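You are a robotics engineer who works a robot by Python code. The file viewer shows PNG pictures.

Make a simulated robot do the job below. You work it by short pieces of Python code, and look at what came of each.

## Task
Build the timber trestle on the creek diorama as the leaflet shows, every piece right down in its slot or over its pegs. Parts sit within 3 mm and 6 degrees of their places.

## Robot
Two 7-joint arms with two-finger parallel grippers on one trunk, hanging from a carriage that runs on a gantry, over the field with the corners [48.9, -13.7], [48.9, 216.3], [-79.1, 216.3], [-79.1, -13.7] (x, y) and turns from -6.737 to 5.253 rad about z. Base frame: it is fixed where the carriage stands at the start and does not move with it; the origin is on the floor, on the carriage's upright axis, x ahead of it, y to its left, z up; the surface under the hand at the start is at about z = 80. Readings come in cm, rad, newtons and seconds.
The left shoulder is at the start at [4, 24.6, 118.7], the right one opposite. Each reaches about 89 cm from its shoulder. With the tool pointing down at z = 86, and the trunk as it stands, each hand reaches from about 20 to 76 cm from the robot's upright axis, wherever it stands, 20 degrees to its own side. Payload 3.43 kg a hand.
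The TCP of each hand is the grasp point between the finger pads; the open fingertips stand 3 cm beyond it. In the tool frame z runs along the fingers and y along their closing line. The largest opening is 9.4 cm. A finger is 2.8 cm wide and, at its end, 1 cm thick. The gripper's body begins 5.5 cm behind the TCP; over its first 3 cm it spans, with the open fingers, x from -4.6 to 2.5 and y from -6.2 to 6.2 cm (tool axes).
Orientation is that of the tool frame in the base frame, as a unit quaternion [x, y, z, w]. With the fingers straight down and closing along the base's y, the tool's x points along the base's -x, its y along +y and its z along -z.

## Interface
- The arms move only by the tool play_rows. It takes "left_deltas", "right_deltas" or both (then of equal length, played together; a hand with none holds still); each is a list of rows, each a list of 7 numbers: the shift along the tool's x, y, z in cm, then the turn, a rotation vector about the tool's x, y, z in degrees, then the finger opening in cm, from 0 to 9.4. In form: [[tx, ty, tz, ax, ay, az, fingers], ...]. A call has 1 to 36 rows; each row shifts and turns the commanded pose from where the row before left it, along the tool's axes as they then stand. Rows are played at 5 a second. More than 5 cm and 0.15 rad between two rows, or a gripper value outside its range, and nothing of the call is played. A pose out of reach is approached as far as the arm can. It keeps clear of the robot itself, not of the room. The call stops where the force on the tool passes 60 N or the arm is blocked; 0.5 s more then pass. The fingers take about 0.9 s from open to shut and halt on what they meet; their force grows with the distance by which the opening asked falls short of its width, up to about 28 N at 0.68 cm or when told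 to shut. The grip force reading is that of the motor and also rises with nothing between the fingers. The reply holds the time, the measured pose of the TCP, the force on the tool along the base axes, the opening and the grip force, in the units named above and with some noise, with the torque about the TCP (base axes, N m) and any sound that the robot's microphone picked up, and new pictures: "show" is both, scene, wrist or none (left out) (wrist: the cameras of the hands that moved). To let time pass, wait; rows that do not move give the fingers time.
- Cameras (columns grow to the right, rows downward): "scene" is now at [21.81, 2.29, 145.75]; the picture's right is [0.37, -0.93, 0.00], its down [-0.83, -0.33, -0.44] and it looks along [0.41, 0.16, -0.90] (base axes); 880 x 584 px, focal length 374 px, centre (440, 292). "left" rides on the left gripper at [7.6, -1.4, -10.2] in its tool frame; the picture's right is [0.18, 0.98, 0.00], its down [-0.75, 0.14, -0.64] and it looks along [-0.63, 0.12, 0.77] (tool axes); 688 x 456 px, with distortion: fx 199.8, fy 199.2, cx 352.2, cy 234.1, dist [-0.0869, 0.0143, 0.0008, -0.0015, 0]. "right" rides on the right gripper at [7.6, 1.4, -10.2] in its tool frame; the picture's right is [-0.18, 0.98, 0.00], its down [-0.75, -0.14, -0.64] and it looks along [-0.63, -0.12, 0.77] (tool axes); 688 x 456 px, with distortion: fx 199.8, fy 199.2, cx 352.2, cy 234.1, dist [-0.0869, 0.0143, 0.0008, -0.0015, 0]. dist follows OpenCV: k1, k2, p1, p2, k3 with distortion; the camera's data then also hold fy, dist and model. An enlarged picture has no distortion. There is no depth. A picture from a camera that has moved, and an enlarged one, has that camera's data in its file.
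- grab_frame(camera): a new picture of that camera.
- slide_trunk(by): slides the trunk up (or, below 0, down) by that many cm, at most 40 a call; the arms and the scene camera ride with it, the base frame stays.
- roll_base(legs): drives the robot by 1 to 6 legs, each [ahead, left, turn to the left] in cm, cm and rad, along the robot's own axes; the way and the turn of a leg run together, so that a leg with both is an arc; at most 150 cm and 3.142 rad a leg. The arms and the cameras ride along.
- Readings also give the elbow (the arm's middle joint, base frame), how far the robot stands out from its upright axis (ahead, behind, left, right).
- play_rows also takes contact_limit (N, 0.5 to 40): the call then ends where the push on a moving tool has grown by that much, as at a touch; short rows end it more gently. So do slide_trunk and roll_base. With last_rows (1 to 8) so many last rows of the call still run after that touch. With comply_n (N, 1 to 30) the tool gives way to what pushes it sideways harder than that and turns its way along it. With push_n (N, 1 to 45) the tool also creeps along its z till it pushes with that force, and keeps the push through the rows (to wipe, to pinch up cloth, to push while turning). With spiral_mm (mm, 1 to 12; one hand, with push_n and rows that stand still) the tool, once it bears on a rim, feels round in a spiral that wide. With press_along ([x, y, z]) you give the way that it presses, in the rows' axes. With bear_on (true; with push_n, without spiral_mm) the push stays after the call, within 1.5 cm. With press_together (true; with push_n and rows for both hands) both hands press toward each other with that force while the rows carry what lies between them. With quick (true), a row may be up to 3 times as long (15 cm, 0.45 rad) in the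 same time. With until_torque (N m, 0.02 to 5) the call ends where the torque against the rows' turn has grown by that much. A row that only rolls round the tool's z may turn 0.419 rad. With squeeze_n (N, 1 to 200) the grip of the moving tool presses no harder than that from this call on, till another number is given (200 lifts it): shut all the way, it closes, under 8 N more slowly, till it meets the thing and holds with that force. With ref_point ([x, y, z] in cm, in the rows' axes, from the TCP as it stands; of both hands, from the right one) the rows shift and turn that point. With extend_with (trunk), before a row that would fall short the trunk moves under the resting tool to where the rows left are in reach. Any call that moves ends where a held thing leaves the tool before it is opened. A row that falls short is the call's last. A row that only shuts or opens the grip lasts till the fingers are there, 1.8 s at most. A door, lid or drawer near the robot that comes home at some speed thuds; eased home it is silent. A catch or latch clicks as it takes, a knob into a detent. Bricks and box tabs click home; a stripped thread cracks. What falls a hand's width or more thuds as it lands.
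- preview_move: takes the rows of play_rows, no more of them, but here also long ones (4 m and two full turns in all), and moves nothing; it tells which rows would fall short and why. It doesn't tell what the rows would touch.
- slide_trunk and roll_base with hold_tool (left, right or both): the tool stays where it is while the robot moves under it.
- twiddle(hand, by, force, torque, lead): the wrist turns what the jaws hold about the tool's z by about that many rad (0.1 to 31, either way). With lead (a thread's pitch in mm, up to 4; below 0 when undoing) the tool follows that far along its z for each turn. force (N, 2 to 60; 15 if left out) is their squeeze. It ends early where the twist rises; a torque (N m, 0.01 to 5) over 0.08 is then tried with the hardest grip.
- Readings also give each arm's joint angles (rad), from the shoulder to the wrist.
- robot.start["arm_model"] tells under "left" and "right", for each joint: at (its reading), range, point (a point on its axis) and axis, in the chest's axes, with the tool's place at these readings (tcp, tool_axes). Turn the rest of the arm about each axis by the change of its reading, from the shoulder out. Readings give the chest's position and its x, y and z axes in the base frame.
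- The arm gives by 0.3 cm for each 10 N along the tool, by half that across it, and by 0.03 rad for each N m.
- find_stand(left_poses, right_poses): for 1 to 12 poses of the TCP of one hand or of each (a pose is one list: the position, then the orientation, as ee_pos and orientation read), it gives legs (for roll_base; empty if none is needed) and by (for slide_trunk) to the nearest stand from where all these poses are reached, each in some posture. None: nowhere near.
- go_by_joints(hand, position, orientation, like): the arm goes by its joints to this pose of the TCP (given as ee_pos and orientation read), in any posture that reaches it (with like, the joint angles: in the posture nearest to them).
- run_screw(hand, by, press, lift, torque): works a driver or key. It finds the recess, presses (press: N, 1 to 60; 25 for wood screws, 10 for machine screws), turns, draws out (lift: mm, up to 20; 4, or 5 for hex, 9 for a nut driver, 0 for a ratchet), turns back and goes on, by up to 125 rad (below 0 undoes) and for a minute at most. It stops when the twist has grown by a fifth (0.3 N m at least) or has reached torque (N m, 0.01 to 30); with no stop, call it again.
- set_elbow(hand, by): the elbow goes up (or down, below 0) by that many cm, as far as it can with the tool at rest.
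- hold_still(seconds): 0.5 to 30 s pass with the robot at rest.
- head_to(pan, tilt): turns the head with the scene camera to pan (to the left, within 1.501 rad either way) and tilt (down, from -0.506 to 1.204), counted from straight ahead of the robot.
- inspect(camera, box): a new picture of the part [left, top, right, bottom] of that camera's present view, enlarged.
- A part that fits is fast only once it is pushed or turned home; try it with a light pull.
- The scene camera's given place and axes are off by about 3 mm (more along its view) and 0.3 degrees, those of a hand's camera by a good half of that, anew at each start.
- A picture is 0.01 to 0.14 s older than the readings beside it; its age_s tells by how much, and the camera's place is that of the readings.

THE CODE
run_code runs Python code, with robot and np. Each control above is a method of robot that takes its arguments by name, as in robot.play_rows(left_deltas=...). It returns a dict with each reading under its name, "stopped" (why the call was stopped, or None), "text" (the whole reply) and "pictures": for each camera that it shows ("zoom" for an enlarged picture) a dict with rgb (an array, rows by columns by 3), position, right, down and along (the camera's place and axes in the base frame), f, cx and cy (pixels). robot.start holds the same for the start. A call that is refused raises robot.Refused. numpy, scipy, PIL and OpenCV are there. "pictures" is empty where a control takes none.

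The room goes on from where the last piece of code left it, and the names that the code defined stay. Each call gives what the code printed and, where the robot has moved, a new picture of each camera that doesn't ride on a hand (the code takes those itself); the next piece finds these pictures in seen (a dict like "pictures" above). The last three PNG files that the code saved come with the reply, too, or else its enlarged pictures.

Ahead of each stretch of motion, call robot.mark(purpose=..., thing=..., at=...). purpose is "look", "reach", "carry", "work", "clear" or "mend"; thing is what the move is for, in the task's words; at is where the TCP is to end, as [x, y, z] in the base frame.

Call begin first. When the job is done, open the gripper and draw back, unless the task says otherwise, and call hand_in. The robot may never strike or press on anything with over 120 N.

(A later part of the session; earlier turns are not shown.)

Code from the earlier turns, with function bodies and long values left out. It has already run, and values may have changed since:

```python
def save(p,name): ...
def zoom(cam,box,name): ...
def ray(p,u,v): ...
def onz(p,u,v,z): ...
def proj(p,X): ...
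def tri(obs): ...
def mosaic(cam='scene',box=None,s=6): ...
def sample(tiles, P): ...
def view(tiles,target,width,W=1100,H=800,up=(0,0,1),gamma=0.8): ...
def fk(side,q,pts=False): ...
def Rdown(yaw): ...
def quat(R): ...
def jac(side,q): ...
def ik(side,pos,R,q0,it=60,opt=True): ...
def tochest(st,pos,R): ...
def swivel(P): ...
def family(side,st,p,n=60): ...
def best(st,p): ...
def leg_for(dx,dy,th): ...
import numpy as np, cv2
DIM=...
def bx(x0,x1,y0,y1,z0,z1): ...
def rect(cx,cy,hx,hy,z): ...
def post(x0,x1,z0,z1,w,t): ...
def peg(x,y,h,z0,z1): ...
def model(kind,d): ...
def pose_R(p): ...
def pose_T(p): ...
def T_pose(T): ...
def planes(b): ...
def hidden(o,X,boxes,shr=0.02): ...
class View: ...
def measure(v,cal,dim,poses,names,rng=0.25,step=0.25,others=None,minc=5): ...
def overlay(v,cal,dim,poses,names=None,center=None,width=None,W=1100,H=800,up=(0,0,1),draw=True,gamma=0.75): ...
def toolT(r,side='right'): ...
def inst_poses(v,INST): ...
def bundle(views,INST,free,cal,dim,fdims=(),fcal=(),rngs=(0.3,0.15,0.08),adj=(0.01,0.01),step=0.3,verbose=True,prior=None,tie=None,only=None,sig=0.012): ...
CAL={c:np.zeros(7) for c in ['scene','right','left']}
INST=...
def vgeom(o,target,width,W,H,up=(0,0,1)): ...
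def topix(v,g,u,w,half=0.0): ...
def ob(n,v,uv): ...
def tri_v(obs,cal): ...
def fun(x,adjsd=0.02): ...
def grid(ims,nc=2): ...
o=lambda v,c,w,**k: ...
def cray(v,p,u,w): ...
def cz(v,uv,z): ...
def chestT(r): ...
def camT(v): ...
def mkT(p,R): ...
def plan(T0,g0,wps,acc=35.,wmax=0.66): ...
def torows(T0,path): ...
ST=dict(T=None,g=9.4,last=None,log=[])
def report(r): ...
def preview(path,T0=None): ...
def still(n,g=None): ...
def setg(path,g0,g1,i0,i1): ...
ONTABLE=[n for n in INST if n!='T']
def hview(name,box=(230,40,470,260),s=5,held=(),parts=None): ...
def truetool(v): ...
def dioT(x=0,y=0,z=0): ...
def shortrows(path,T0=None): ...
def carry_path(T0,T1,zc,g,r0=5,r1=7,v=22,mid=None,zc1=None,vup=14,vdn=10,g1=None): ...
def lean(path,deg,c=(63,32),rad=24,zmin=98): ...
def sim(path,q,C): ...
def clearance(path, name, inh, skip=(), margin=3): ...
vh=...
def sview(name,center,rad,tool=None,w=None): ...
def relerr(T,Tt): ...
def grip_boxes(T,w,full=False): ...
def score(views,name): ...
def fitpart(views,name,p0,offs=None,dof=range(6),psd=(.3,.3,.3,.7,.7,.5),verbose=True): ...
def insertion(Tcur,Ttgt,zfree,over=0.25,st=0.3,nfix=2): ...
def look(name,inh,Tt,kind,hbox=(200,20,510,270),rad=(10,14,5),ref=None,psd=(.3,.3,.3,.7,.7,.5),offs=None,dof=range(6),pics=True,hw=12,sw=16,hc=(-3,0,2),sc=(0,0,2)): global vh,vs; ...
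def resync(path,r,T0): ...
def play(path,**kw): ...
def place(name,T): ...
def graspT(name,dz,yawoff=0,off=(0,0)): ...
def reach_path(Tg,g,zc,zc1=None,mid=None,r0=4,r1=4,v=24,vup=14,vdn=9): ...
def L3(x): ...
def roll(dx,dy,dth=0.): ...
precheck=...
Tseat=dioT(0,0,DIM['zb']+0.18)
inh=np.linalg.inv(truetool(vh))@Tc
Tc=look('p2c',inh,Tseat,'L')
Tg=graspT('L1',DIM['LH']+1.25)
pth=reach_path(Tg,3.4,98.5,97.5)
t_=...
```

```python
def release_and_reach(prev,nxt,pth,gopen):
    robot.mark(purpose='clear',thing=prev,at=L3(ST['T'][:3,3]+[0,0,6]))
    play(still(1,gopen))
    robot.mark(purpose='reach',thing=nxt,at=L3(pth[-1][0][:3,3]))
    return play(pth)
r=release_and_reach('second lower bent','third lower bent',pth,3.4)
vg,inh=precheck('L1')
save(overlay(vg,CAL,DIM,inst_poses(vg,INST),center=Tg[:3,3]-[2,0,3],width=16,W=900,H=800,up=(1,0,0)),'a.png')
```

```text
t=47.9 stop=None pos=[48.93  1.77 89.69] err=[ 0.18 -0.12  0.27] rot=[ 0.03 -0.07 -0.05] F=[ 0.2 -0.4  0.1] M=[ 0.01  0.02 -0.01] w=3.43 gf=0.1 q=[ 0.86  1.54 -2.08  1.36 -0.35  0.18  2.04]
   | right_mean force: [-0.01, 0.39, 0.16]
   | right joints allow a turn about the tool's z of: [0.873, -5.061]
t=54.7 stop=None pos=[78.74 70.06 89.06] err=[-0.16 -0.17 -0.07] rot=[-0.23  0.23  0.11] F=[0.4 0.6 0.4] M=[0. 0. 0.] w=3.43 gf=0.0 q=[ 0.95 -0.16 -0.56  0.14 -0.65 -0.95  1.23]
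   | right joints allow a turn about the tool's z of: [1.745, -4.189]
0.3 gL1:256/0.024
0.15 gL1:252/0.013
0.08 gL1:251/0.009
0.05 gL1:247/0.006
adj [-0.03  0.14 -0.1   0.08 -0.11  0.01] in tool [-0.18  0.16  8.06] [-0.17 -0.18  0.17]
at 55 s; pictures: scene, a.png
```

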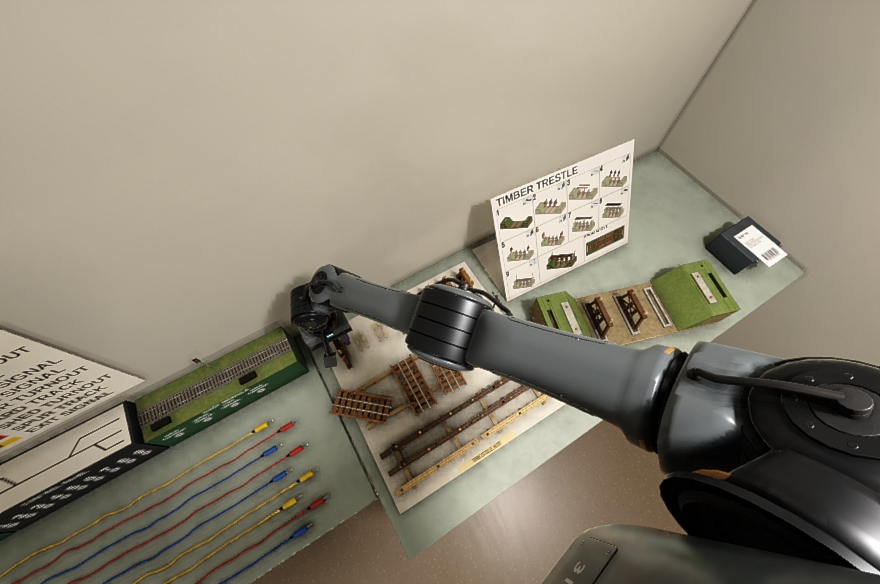

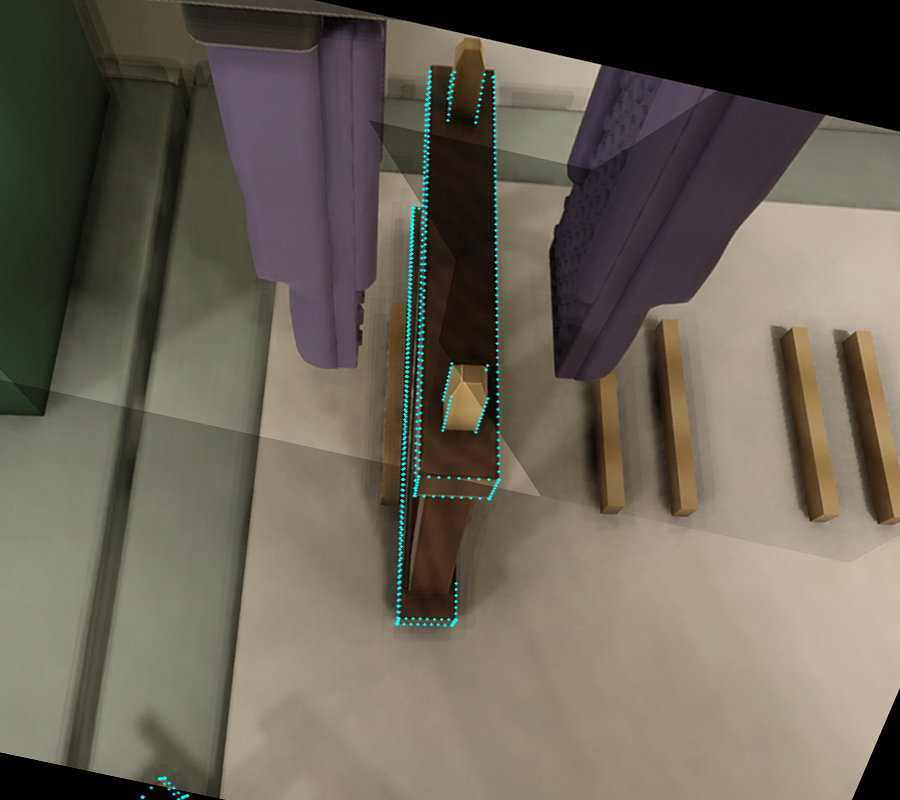

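```python
def slowtail(path,dz,n,g):
    T=path[-1][0]; return path+[(mkT(T[:3,3]-[0,0,dz*(i+1)/n],T[:3,:3]),g) for i in range(n)]
def hoverT(Tseat,inh,h,R): T=Tseat@mkT([0,0,h],np.eye(3)); Tt=mkT([0,0,0],R); Tt[:3,3]=T[:3,3]-R@inh[:3,3]; return Tt
inh[1,3]=0
Tseat=dioT(0,-9,DIM['zb']+0.18)
Tt=hoverT(Tseat,inh,2.0,Rdown(INST['dio'][1][3])); Tt[:2,3]-=[0.12,-0.05]
pth=slowtail(carry_path(ST['T'],Tt,g=0,zc=101,zc1=100.7,mid=[[63.5,32,103.2]],v=22,r0=4,r1=4),0.8,3,0)
print(clearance(pth,'L1',inh)); s_,t_=shortrows(pth); print(len(pth),s_,t_[:200])
if not s_:
    r=play(still(1,0.0))
    if 0.8<r['right_grip_width']<1.4:
        robot.mark(purpose='carry',thing='third lower bent',at=L3(Tt[:3,3]-[0,0,2]))
        r=play(pth); ONTABLE.remove('L1')
        Tc=look('p3',inh,Tseat,'L')
        print('tool err',relerr(truetool(vh),ST['T']))
```

```text
5.2D1 5.2D1 5.5D1 6.9D1 8.9D1 10.8D1 10.2U1 7.1U1 5.6U1 5.7U1 5.1W1 4.3W1 4.5W1 3.1P2 2.2P1 2.2P1 5.1P1 4.5dio 4.2dio 3.8L3 3.4L3 3.6L2 2.9L2 3.3L2 4.3dio 2.4dio 1.6dio 1.6dio 1.6dio 1.1dio 0.8dio 0.5dio 0.3dio
33 [] every row is in reach
t=56.3 stop=None pos=[78.72 70.07 89.05] err=[-0.18 -0.16 -0.08] rot=[-0.23  0.23  0.11] F=[-0.7  0.7  0.8] M=[ 0.01 -0.02  0.02] w=1.12 gf=17.9 q=[ 0.95 -0.16 -0.56  0.14 -0.65 -0.95  1.23]
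   | right_mean force: [0.04, -0.07, -0.01]
   | right joints allow a turn about the tool's z of: [1.745, -4.189]
t=63.7 stop=None pos=[46.2  -6.89 90.93] err=[ 0.16 -0.25  0.  ] rot=[-0.1   0.13  0.05] F=[-0.8 -0.4 -0.1] M=[-0.01  0.01  0.02] w=1.12 gf=17.6 q=[ 0.61  1.52 -1.95  1.1  -0.26  0.41  2.  ]
   | right joints allow a turn about the tool's z of: [1.047, -5.061]
adj [-0.01  0.16  0.1  -0.12 -0.09 -0.09] [ 0.01 -0.   -0.01  0.    0.   -0.01]
    [207. 188.] [ 0.04  0.08  0.04  0.33 -0.03  0.17]
    [192. 197.] [ 0.04  0.07  0.04  0.23 -0.06  0.15]
    [191. 198.] [ 0.04  0.07  0.04  0.22 -0.07  0.14]
    [ 92. 160.] [ 0.07 -0.14 -0.14 -0.06  0.25  0.15]
    [130. 118.] [-0.15  0.05  0.02  0.14 -0.15  0.19]
err [ 0.17 -0.14  1.24  0.5  -0.03  0.08] sd [0.008, 0.007, 0.012, 0.086, 0.059, 0.085]
tool err [-0.29 -0.23  0.    0.    0.18 -0.08]
at 64 s; pictures: scene, a.png
```

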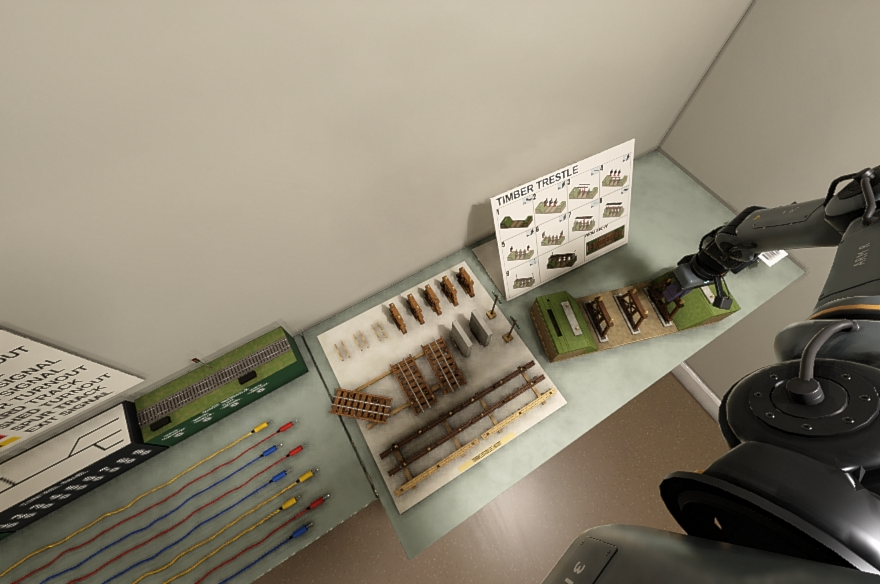

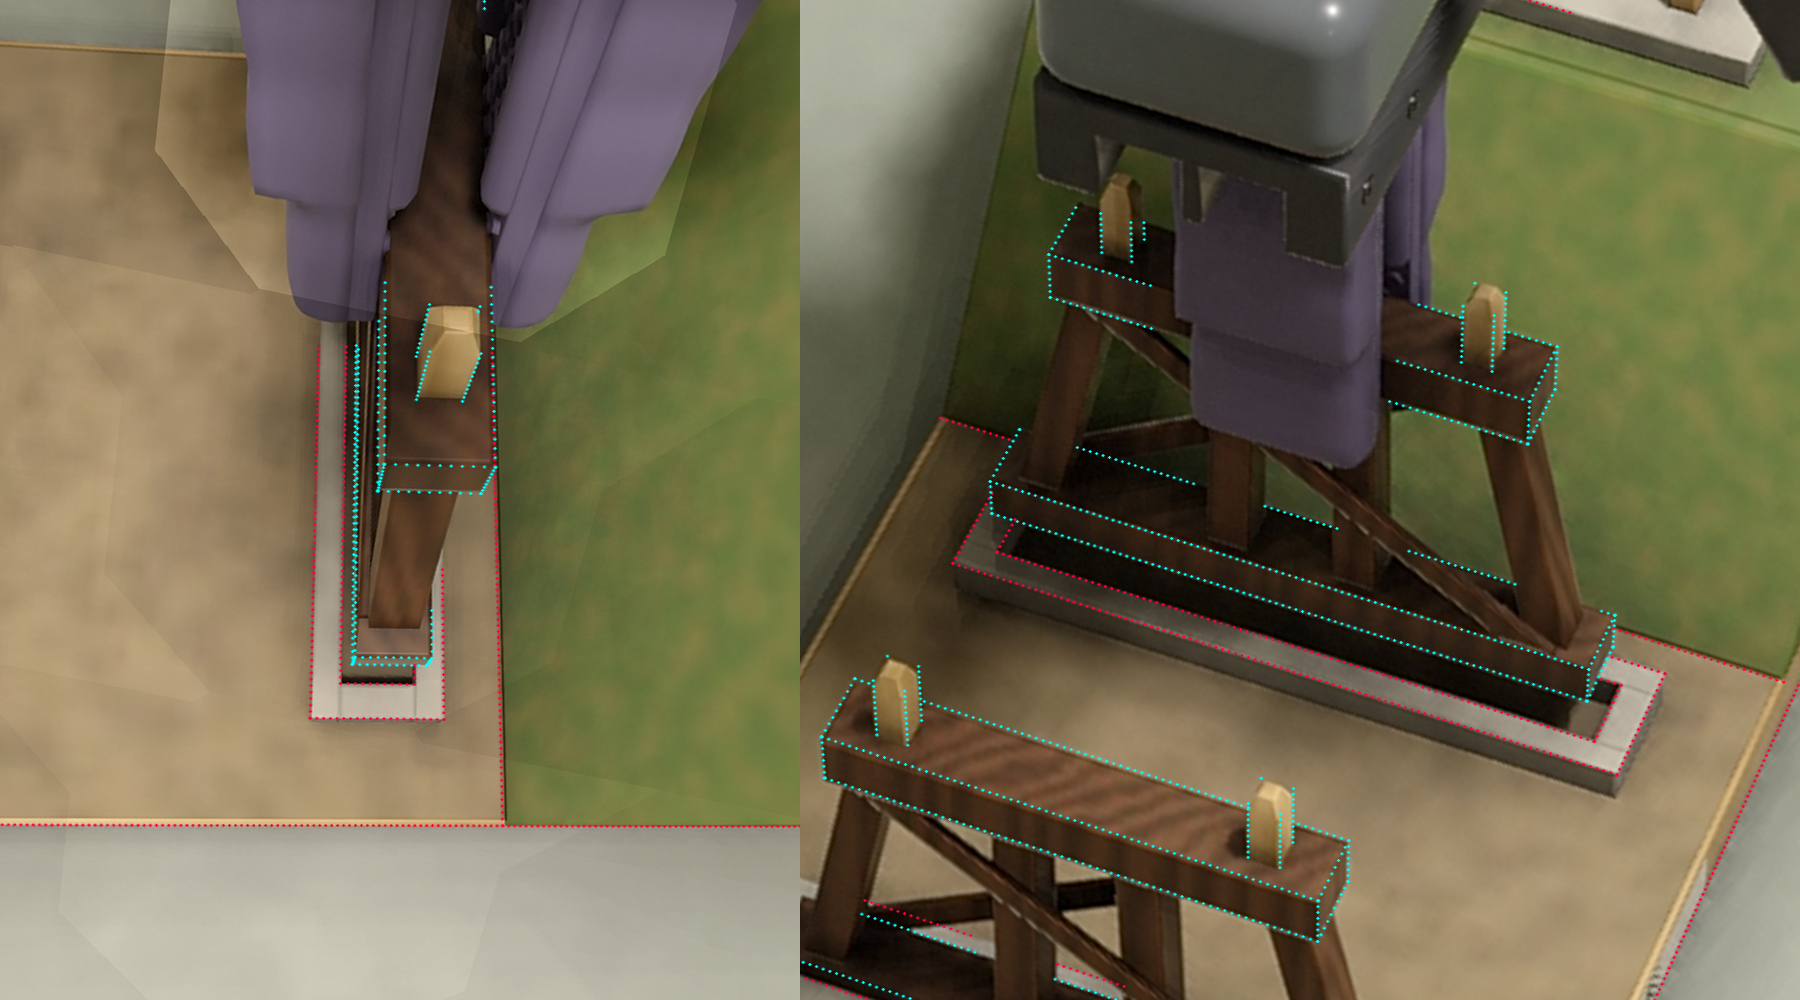

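```python
inh=np.linalg.inv(truetool(vh))@Tc
pth=insertion(Tc,Tseat,0.3,nfix=2,st=0.25,over=0.3)
r=play(pth,contact_limit=10)
Tc=look('p3b',inh,Tseat,'L'); print('tool err',relerr(truetool(vh),ST['T']))
```

```text
t=65.4 stop=None pos=[46.05 -6.52 89.59] err=[ 0.11 -0.13  0.2 ] rot=[0.03 0.   0.13] F=[1.4 0.9 7.5] M=[0.09 0.13 0.01] w=1.12 gf=18.5 q=[ 0.58  1.48 -1.95  1.07 -0.23  0.41  2.02]
   | right joints allow a turn about the tool's z of: [0.873, -5.061]
adj [-0.02  0.12  0.12 -0.11 -0.16 -0.14] [ 0.01  0.   -0.01  0.    0.01 -0.02]
    [194. 140.] [ 0.05 -0.04 -0.02 -0.28 -0.24  0.01]
    [181. 133.] [-0.01 -0.04 -0.03 -0.3   0.13 -0.08]
    [170. 118.] [-0.06 -0.05 -0.04 -0.35  0.3  -0.2 ]
    [ 95. 165.] [-0.05  0.25  0.06  1.53  0.3  -0.18]
    [ 76. 142.] [ 0.09 -0.14 -0.15  0.13 -0.23 -0.21]
err [-0.01 -0.01 -0.09 -0.07 -0.09  0.02] sd [0.01, 0.009, 0.014, 0.091, 0.065, 0.098]
tool err [-0.25 -0.24 -0.23 -0.21  0.34 -0.08]
at 65 s; pictures: scene, a.png
```

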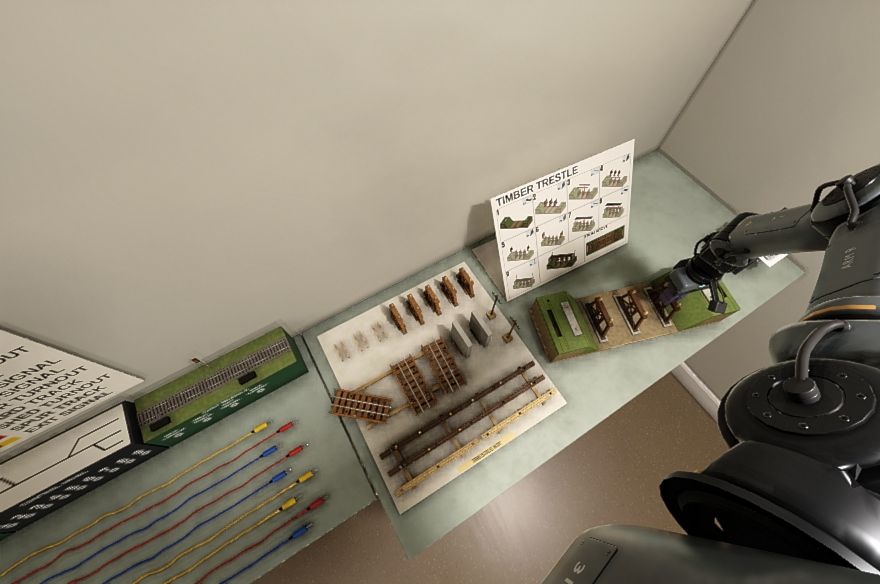

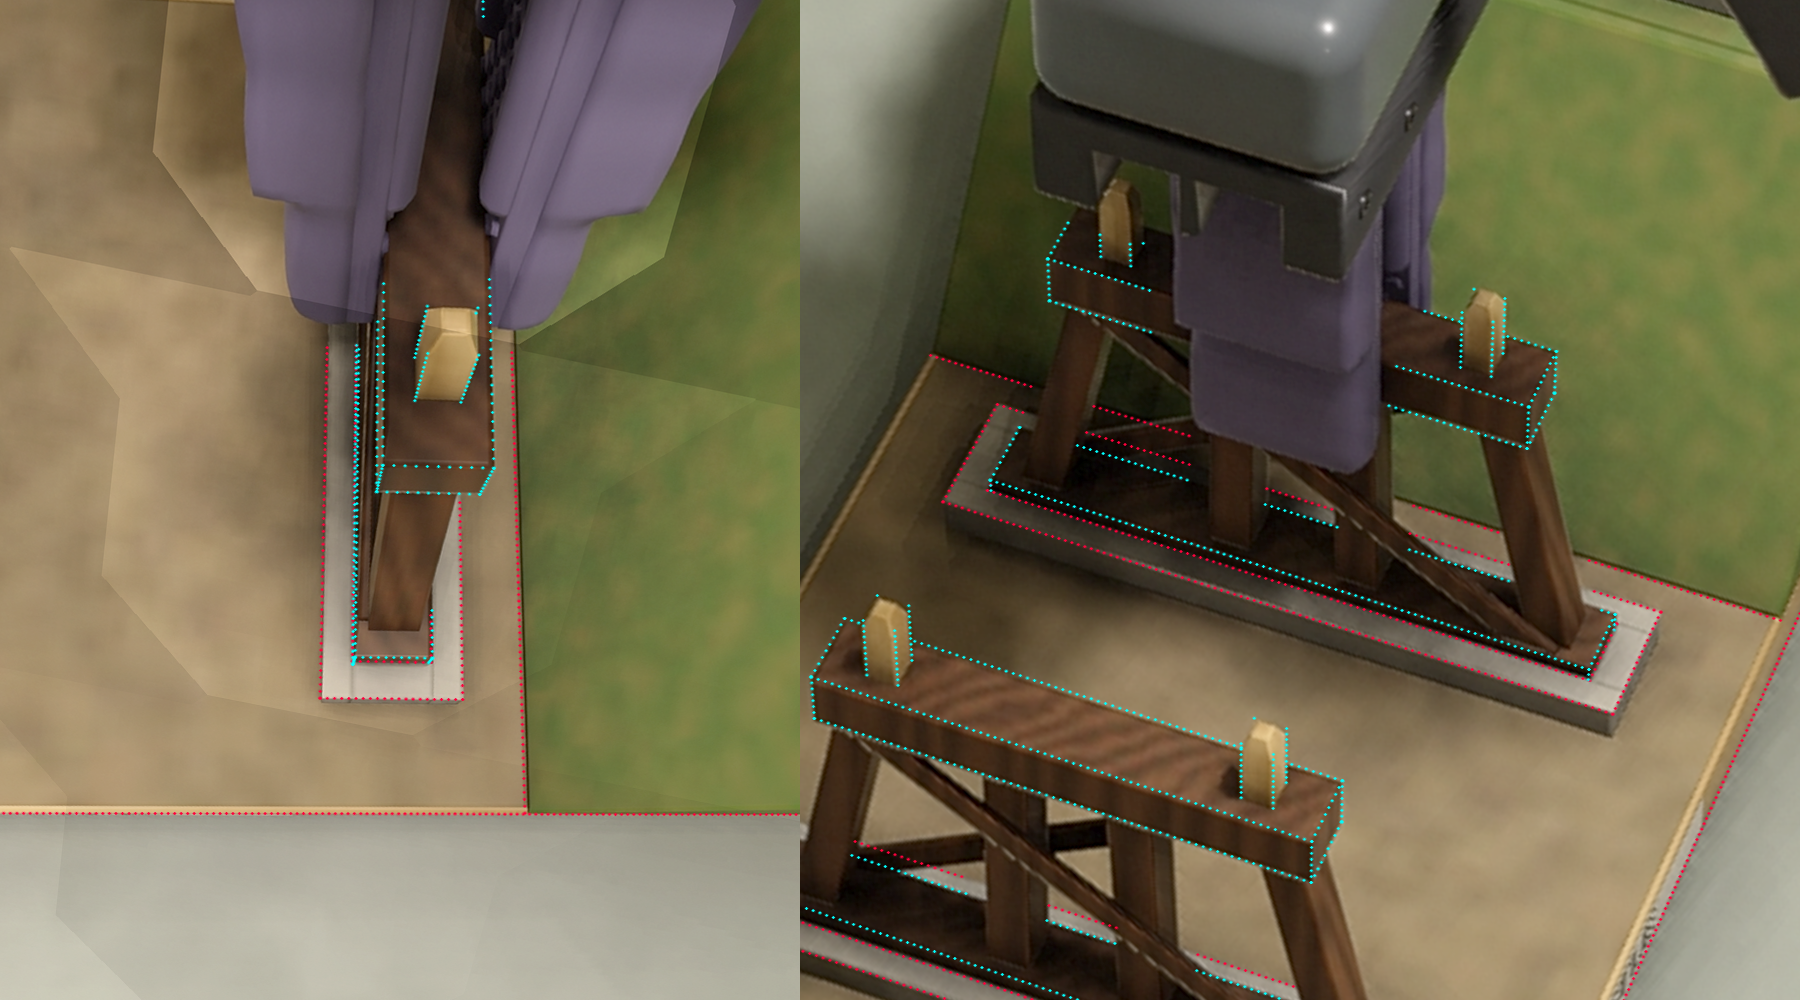

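```python
place('L1',Tc)
ST['T'][:3,3]+=[0.1,-0.2,0.2]
Tg=graspT('G2',2.6,yawoff=90,off=(0,-2.7)); print(Tg[:3,3],INST['G2'])
pth=reach_path(Tg,2.6,96,94,r0=3,r1=5,v=24,vdn=10); s_,t_=shortrows(pth); print(len(pth),t_[:300]); print(np.array([T[:3,3] for T,g in pth]))
```

```text
[43.29 38.49 84.32] ['G', array([43.33, 41.19, 81.72, -0.75,  0.  ,  0.  ])]
23 every row is in reach
[[46.04 -6.59 90.28]
 [46.04 -6.59 92.36]
 [46.02 -6.17 94.8 ]
 [45.91 -4.47 95.83]
 [45.73 -1.51 95.77]
 [45.55  1.57 95.64]
 [45.36  4.64 95.5 ]
 [45.17  7.71 95.37]
 [44.98 10.78 95.23]
 [44.8  13.85 95.09]
 [44.61 16.92 94.96]
 [44.42 19.99 94.82]
 [44.23 23.07 94.68]
 [44.05 26.14 94.55]
 [43.86 29.21 94.41]
 [43.67 32.28 94.28]
 [43.49 35.33 93.93]
 [43.36 37.42 92.61]
 [43.31 38.28 90.84]
 [43.29 38.49 88.87]
 [43.29 38.49 86.88]
 [43.29 38.49 85.02]
 [43.29 38.49 84.32]]
at 65 s; pictures: scene
```

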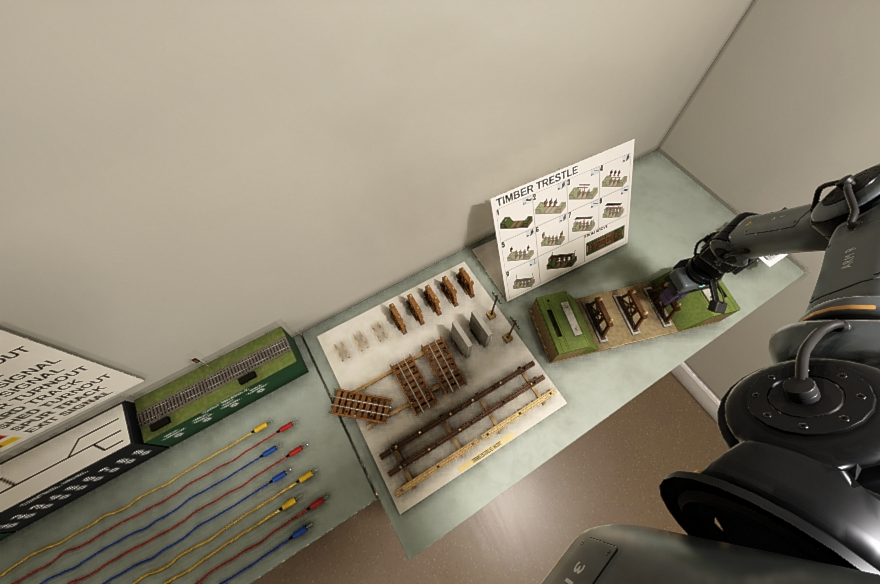

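```python
r=release_and_reach('third lower bent','first girt',pth,2.6)
def precheck(name,box=(230,60,480,260),s=4):
    v=hview('g'+name,box=box,s=s); v.adjsd=(0.25,0.3)
    bundle([v],INST,{},CAL,DIM,rngs=(0.3,0.15,0.08,0.05),adj=(0.03,0.03),step=0.2,verbose=False)
    inh=np.linalg.inv(truetool(v))@pose_T(INST[name][1]); print('adj',v.adj,'in tool',inh[:3,3],'tool err (world)',truetool(v)[:3,3]-ST['T'][:3,3],'rot',relerr(truetool(v),ST['T'])[3:]); return v,inh
vg,inh=precheck('G2',box=(200,10,510,260))
save(overlay(vg,CAL,DIM,inst_poses(vg,INST),center=Tg[:3,3]-[0,2,3],width=18,W=1000,H=1100,up=(0,1,0)),'a.png')
```

```text
t=66.6 stop=None pos=[46.08 -6.5  89.52] err=[ 0.04  0.09 -0.07] rot=[-0.06  0.13  0.13] F=[ 0.6 -0.3  0.5] M=[-0.01 -0.01  0.02] w=2.61 gf=0.1 q=[ 0.58  1.49 -1.95  1.08 -0.23  0.4   2.02]
   | right_mean force: [0.44, 0.04, 0.62]
   | right joints allow a turn about the tool's z of: [1.047, -5.061]
t=71.6 stop=None pos=[43.32 38.53 84.06] err=[ 0.03  0.04 -0.26] rot=[-0.32  0.    0.43] F=[ 0.   0.4 -0.6] M=[ 0.    0.   -0.03] w=2.61 gf=0.1 q=[ 0.57  1.11 -1.77  1.92 -0.53 -0.7   0.67]
   | right joints allow a turn about the tool's z of: [2.443, -4.014]
adj [ 0.07 -0.16 -0.04 -0.    0.02  0.08] in tool [-2.68 -0.01  2.31] tool err (world) [ 0.01  0.03 -0.27] rot [ 0.09  0.38 -0.31]
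at 72 s; pictures: scene, a.png
```

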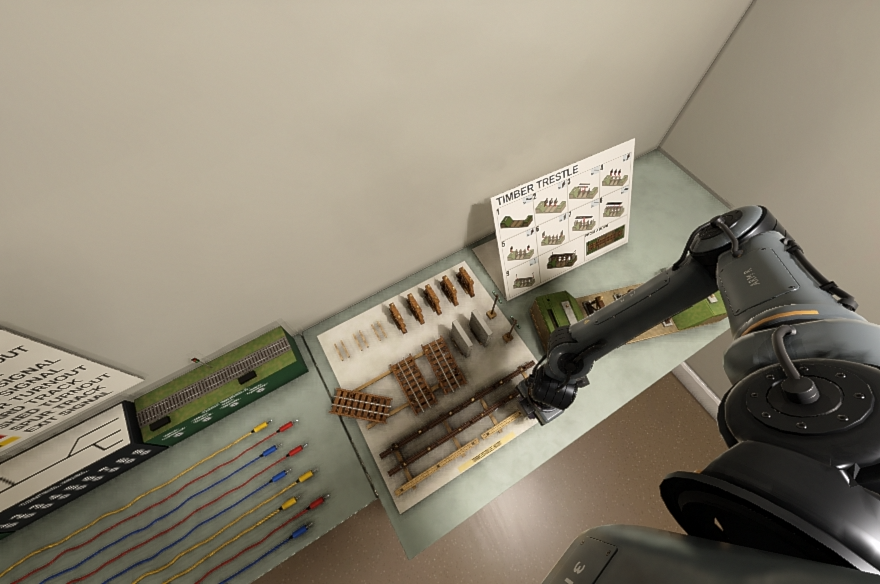

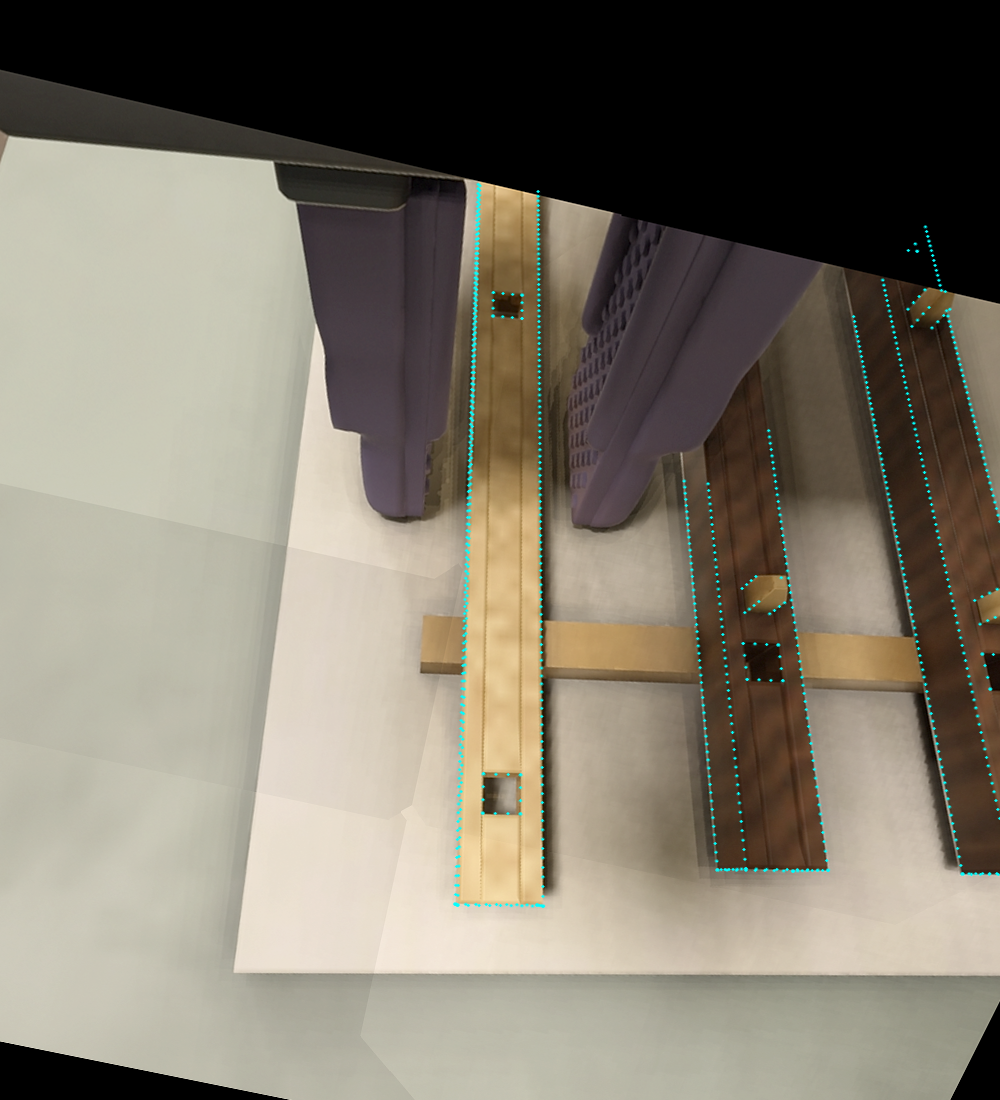

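```python
ZC=8.16  # lower caps' top in the diorama frame
inh[1,3]=0
Tseat=dioT(3,0,ZC)
Tt=hoverT(Tseat,inh,3.1,Rdown(INST['dio'][1][3]+90))
pth=slowtail(carry_path(ST['T'],Tt,g=0,zc=96.5,zc1=96.5,v=20,r0=3,r1=2.5),0.8,3,0)
print(clearance(pth,'G2',inh)); s_,t_=shortrows(pth); print(len(pth),s_,t_[:200])
if not s_:
    r=play(still(1,0.0))
    if 0.8<r['right_grip_width']<1.4:
        robot.mark(purpose='carry',thing='first girt',at=L3(Tt[:3,3]-[0,0,3.1]))
        r=play(pth); ONTABLE.remove('G2')
        Tc=look('p4',inh,Tseat,'G',hbox=(200,0,510,270),rad=(10,16,5),hc=(0,-6,0),hw=12,sc=(0,3,0),sw=18,psd=(.2,.2,.2,.7,1.0,.5))
        print('tool err',relerr(truetool(vh),ST['T']))
```

```text
1.0G1 1.4G1 3.4G1 5.3S1 6.8dio 7.6dio 7.2dio 6.3dio 5.8dio 5.6dio 4.5L3 4.1L3 3.9L3 3.9L2 4.0L3 4.0L2 3.4L2 2.0L2 1.4L2 1.1L2 0.9L2 0.6L2
22 [] every row is in reach
t=72.8 stop=None pos=[43.19 38.64 83.96] err=[-0.1   0.15 -0.36] rot=[-0.32  0.16  0.43] F=[-0.8  1.2  0.6] M=[ 0.02 -0.02  0.  ] w=1.10 gf=18.4 q=[ 0.57  1.11 -1.76  1.93 -0.53 -0.7   0.67]
   | right_mean force: [-0.1, 0.2, -0.09]
   | right joints allow a turn about the tool's z of: [2.443, -4.014]
t=77.5 stop=None pos=[51.08 -1.42 92.99] err=[-0.02  0.21 -0.1 ] rot=[-0.02 -0.16  0.29] F=[-0.8  0.1  0.1] M=[ 0.03 -0.02 -0.03] w=1.10 gf=17.5 q=[ 0.65  1.57 -1.75  1.28 -0.49  0.25  0.37]
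   | right joints allow a turn about the tool's z of: [2.618, -3.316]
adj [-0.05 -0.19 -0.07  0.24 -0.03 -0.05] [-0.01  0.01 -0.02  0.   -0.    0.  ]
    [149. 214.] [-0.02 -0.03 -0.03 -0.52 -0.2   0.21]
    [145. 214.] [-0.02 -0.03 -0.04 -0.5  -0.19  0.23]
    [126. 216.] [-0.04  0.02  0.01 -0.37 -0.2   0.29]
    [121. 175.] [-0.05 -0.14  0.06  0.08 -0.18  0.43]
    [105. 100.] [ 0.1  -0.02 -0.01 -0.66 -0.09 -0.51]
err [ 0.01  0.11  2.05 -0.09 -0.45  0.2 ] sd [0.006, 0.006, 0.023, 0.039, 0.153, 0.442]
tool err [-0.14 -0.03  0.22  0.34 -0.04 -0.3 ]
at 78 s; pictures: scene, a.png
```

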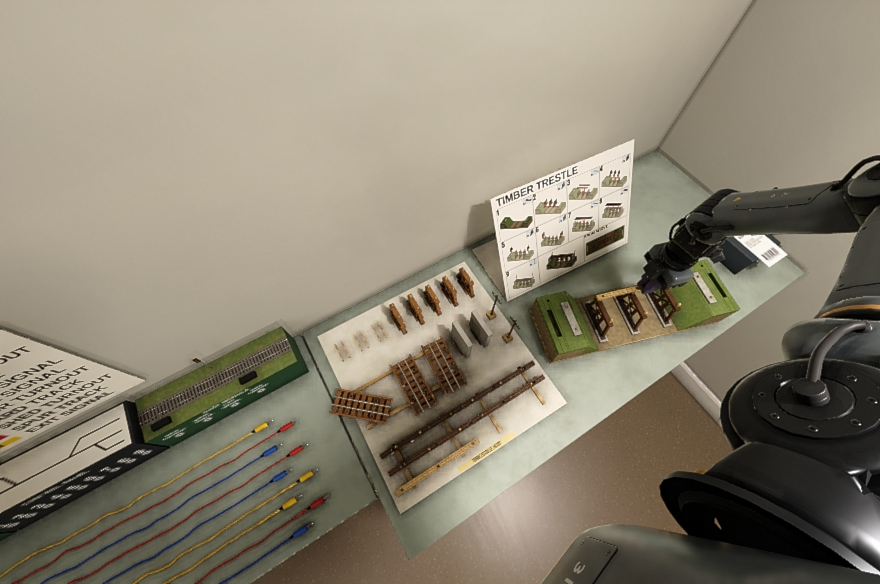

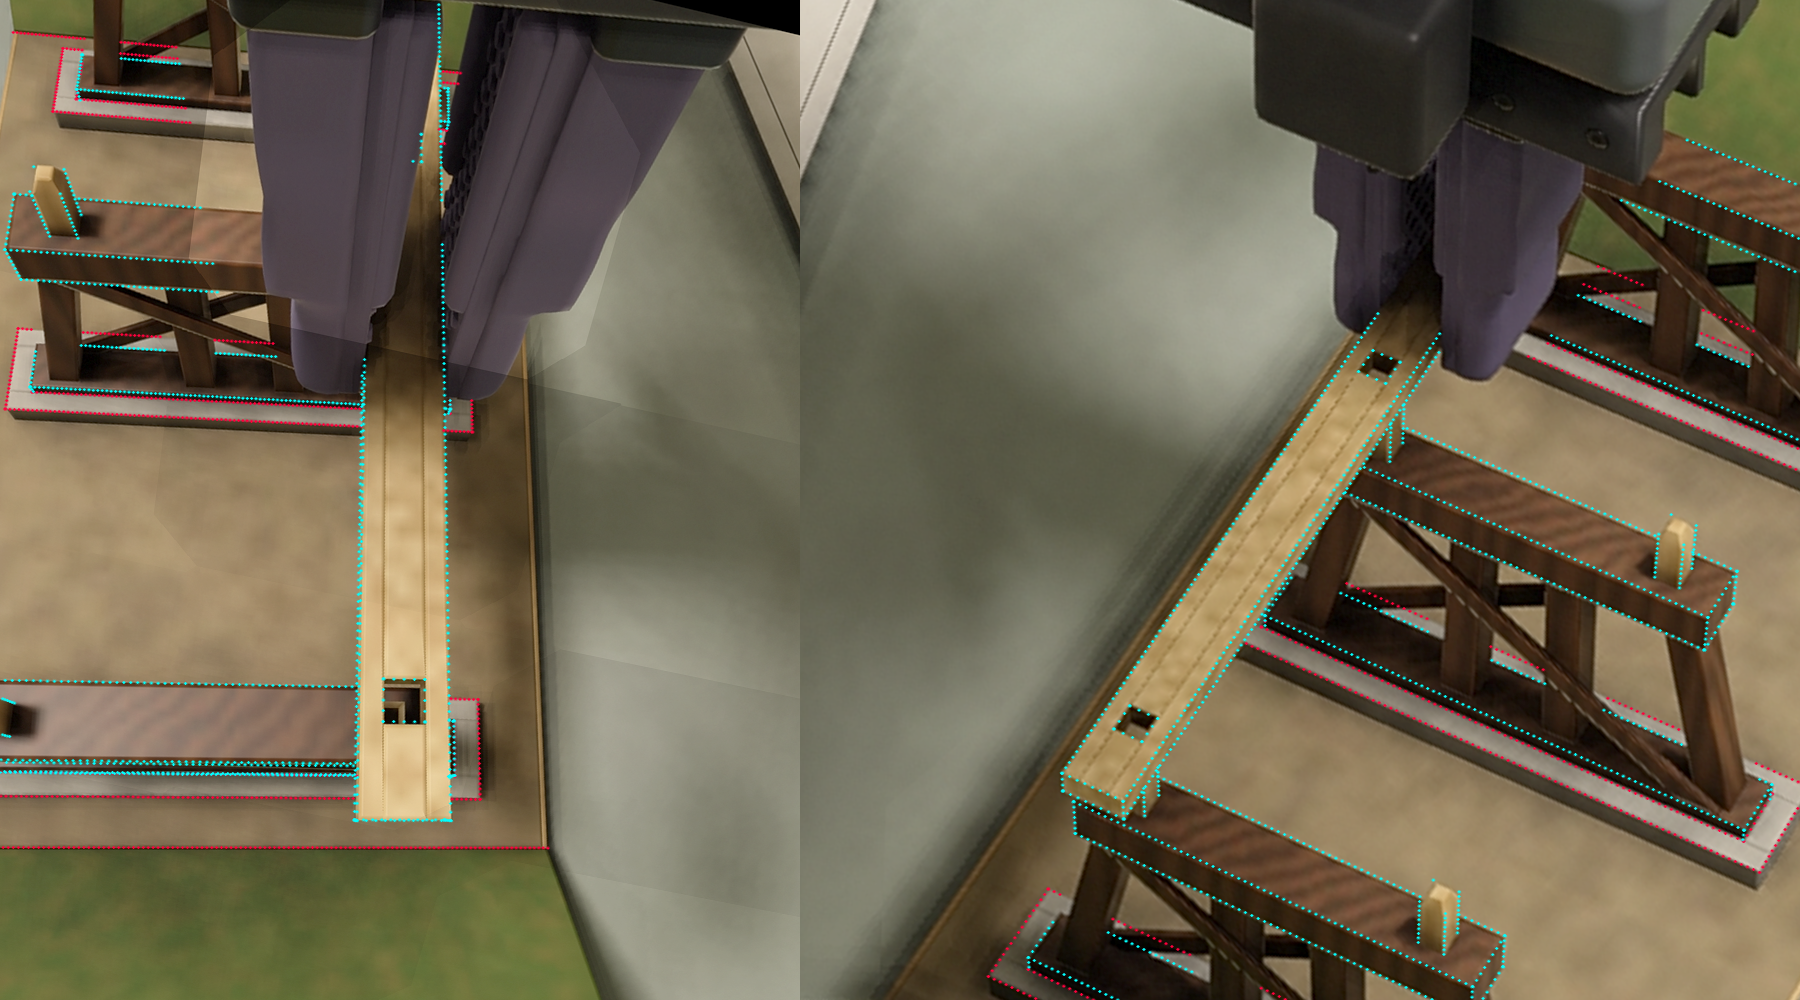

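```python
inh=np.linalg.inv(truetool(vh))@Tc
pth=insertion(Tc,Tseat,0.25,nfix=2,st=0.3,over=0.3)
r=play(pth,contact_limit=10)
GK=dict(hbox=(200,0,510,270),rad=(10,16,5),hc=(0,-6,0),hw=12,sc=(0,3,0),sw=18,psd=(.2,.2,.2,.7,1.0,.5))
Tc=look('p4b',inh,Tseat,'G',**GK); print('tool err',relerr(truetool(vh),ST['T']))
```

```text
t=79.8 stop=None pos=[51.08 -1.78 90.9 ] err=[ 0.01 -0.04  0.16] rot=[-0.11 -0.17  0.42] F=[-0.8  2.   7.6] M=[ 0.07  0.02 -0.06] w=1.10 gf=18.4 q=[ 0.62  1.51 -1.76  1.2  -0.45  0.28  0.39]
   | right joints allow a turn about the tool's z of: [2.618, -3.316]
adj [-0.08  0.07  0.09 -0.35 -0.02  0.04] [-0.02  0.01 -0.01  0.01 -0.    0.01]
    [135. 213.] [-0.01 -0.    0.03  0.93 -0.14  0.17]
    [120. 176.] [ 0.05 -0.22 -0.12 -0.27 -0.18 -0.23]
    [104. 165.] [ 0.06  0.06 -0.14 -0.44 -0.18 -0.3 ]
    [104.  71.] [ 0.09  0.01  0.16  0.31 -0.15 -0.54]
    [25. 89.] [-0.21 -0.    0.07  0.7  -0.06  0.14]
err [-0.03 -0.13  0.07  0.3   0.02  0.33] sd [0.007, 0.007, 0.028, 0.038, 0.168, 0.435]
tool err [-0.03 -0.01 -0.15  0.18  0.59 -0.46]
at 80 s; pictures: scene, a.png
```

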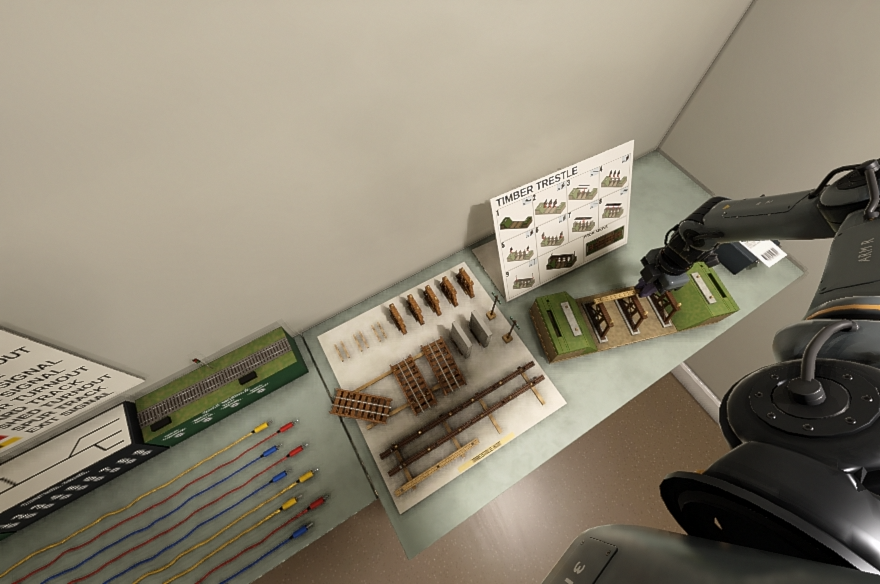

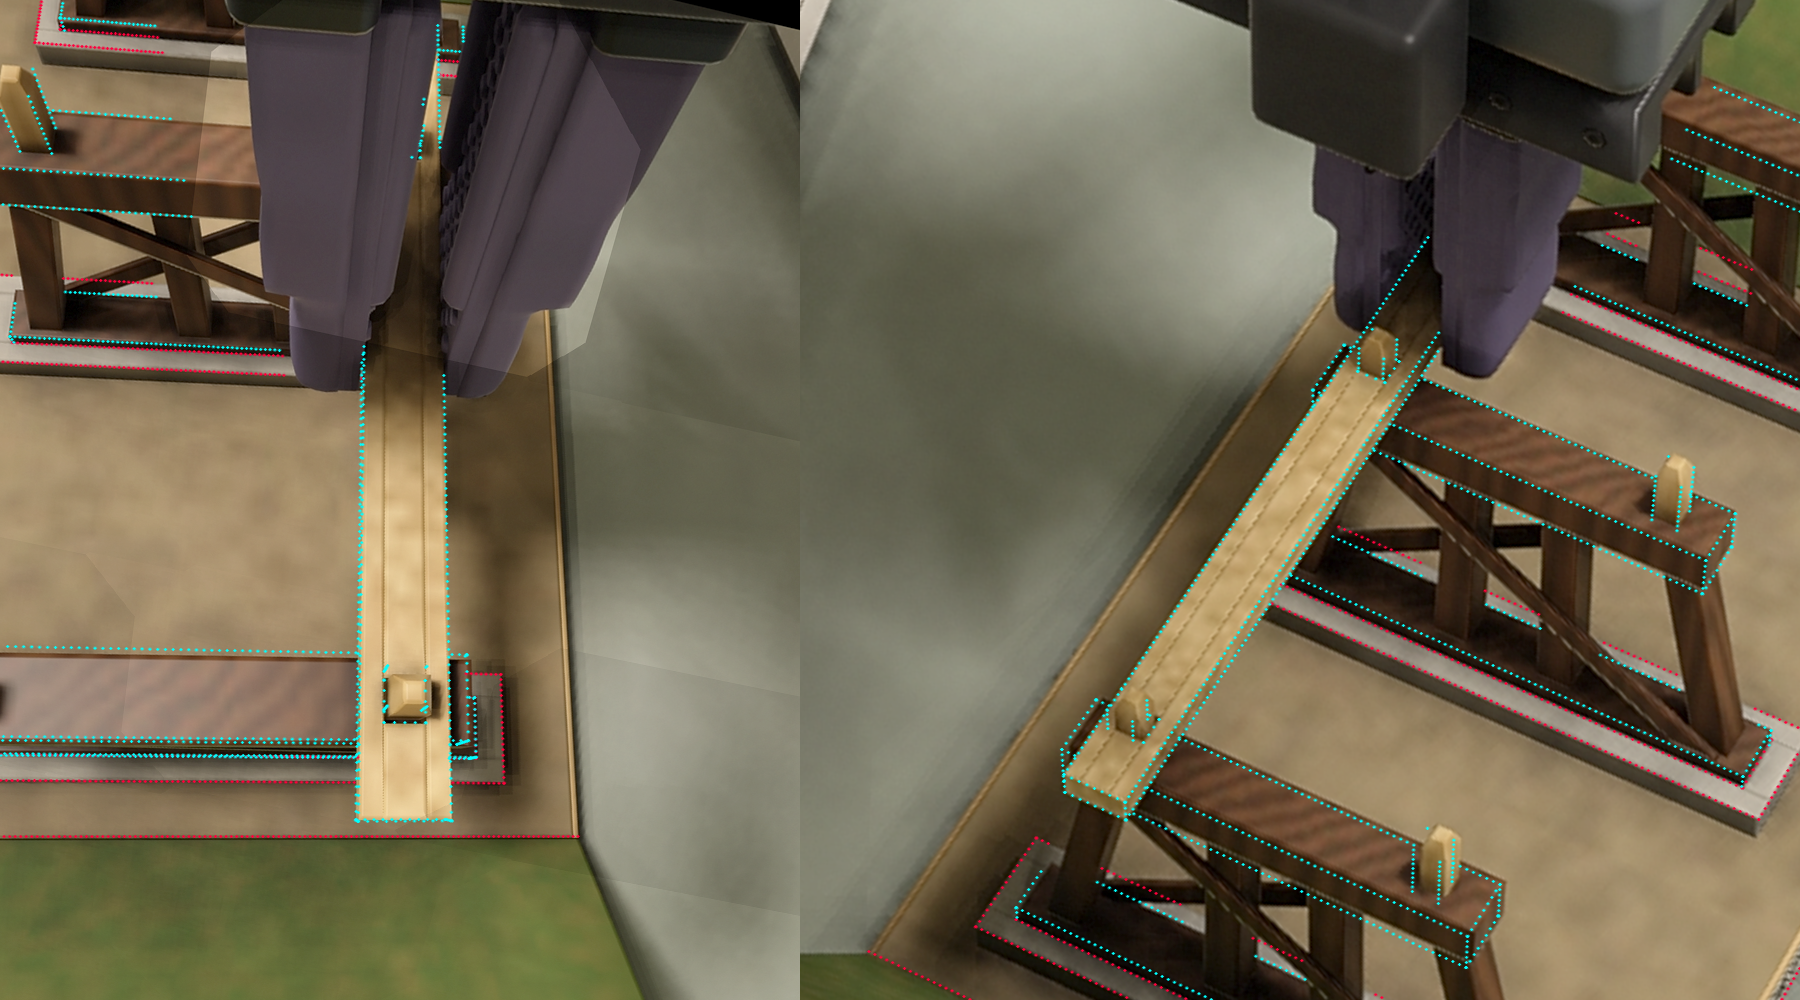

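```python
place('G2',Tseat@mkT([0,-0.05,0.05],np.eye(3)))
ST['T'][2,3]+=0.15
Tg=graspT('G1',3.3,yawoff=90,off=(0,-2.7))
pth=slowtail(reach_path(Tg,2.6,95.5,93.5,r0=3,r1=5,v=24,vdn=10),0.7,2,2.6); s_,t_=shortrows(pth); print(len(pth),t_[:300])
if not s_:
    r=release_and_reach('first girt','second girt',pth,2.6)
    vg,inh=precheck('G1',box=(200,10,510,260))
    save(overlay(vg,CAL,DIM,inst_poses(vg,INST),center=Tg[:3,3]-[0,2,3],width=18,W=800,H=900,up=(0,1,0)),'a.png')
```

```text
24 every row is in reach
t=81.0 stop=None pos=[51.09 -1.74 90.91] err=[ 0.02 -0.    0.02] rot=[-0.17 -0.08  0.42] F=[-0.8 -0.4  0.1] M=[0.   0.01 0.01] w=2.60 gf=0.0 q=[ 0.62  1.51 -1.76  1.21 -0.45  0.28  0.39]
   | right_mean force: [0.05, -0.04, 0.25]
   | right joints allow a turn about the tool's z of: [2.618, -3.316]
t=86.2 stop=None pos=[43.47 60.48 83.74] err=[-0.11 -0.01 -0.6 ] rot=[-0.16  0.16  0.09] F=[-1.   0.3  0.6] M=[-0.02  0.01  0.02] w=2.59 gf=0.2 q=[ 0.75  0.46 -1.83  1.71 -0.96 -0.8   1.31]
   | right joints allow a turn about the tool's z of: [4.887, -4.712]
adj [ 0.19  0.07 -0.1  -0.02 -0.02 -0.03] in tool [-2.76 -0.15  2.1 ] tool err (world) [-0.14 -0.05 -0.49] rot [-0.09  0.23 -0.16]
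at 86 s; pictures: scene, a.png
```

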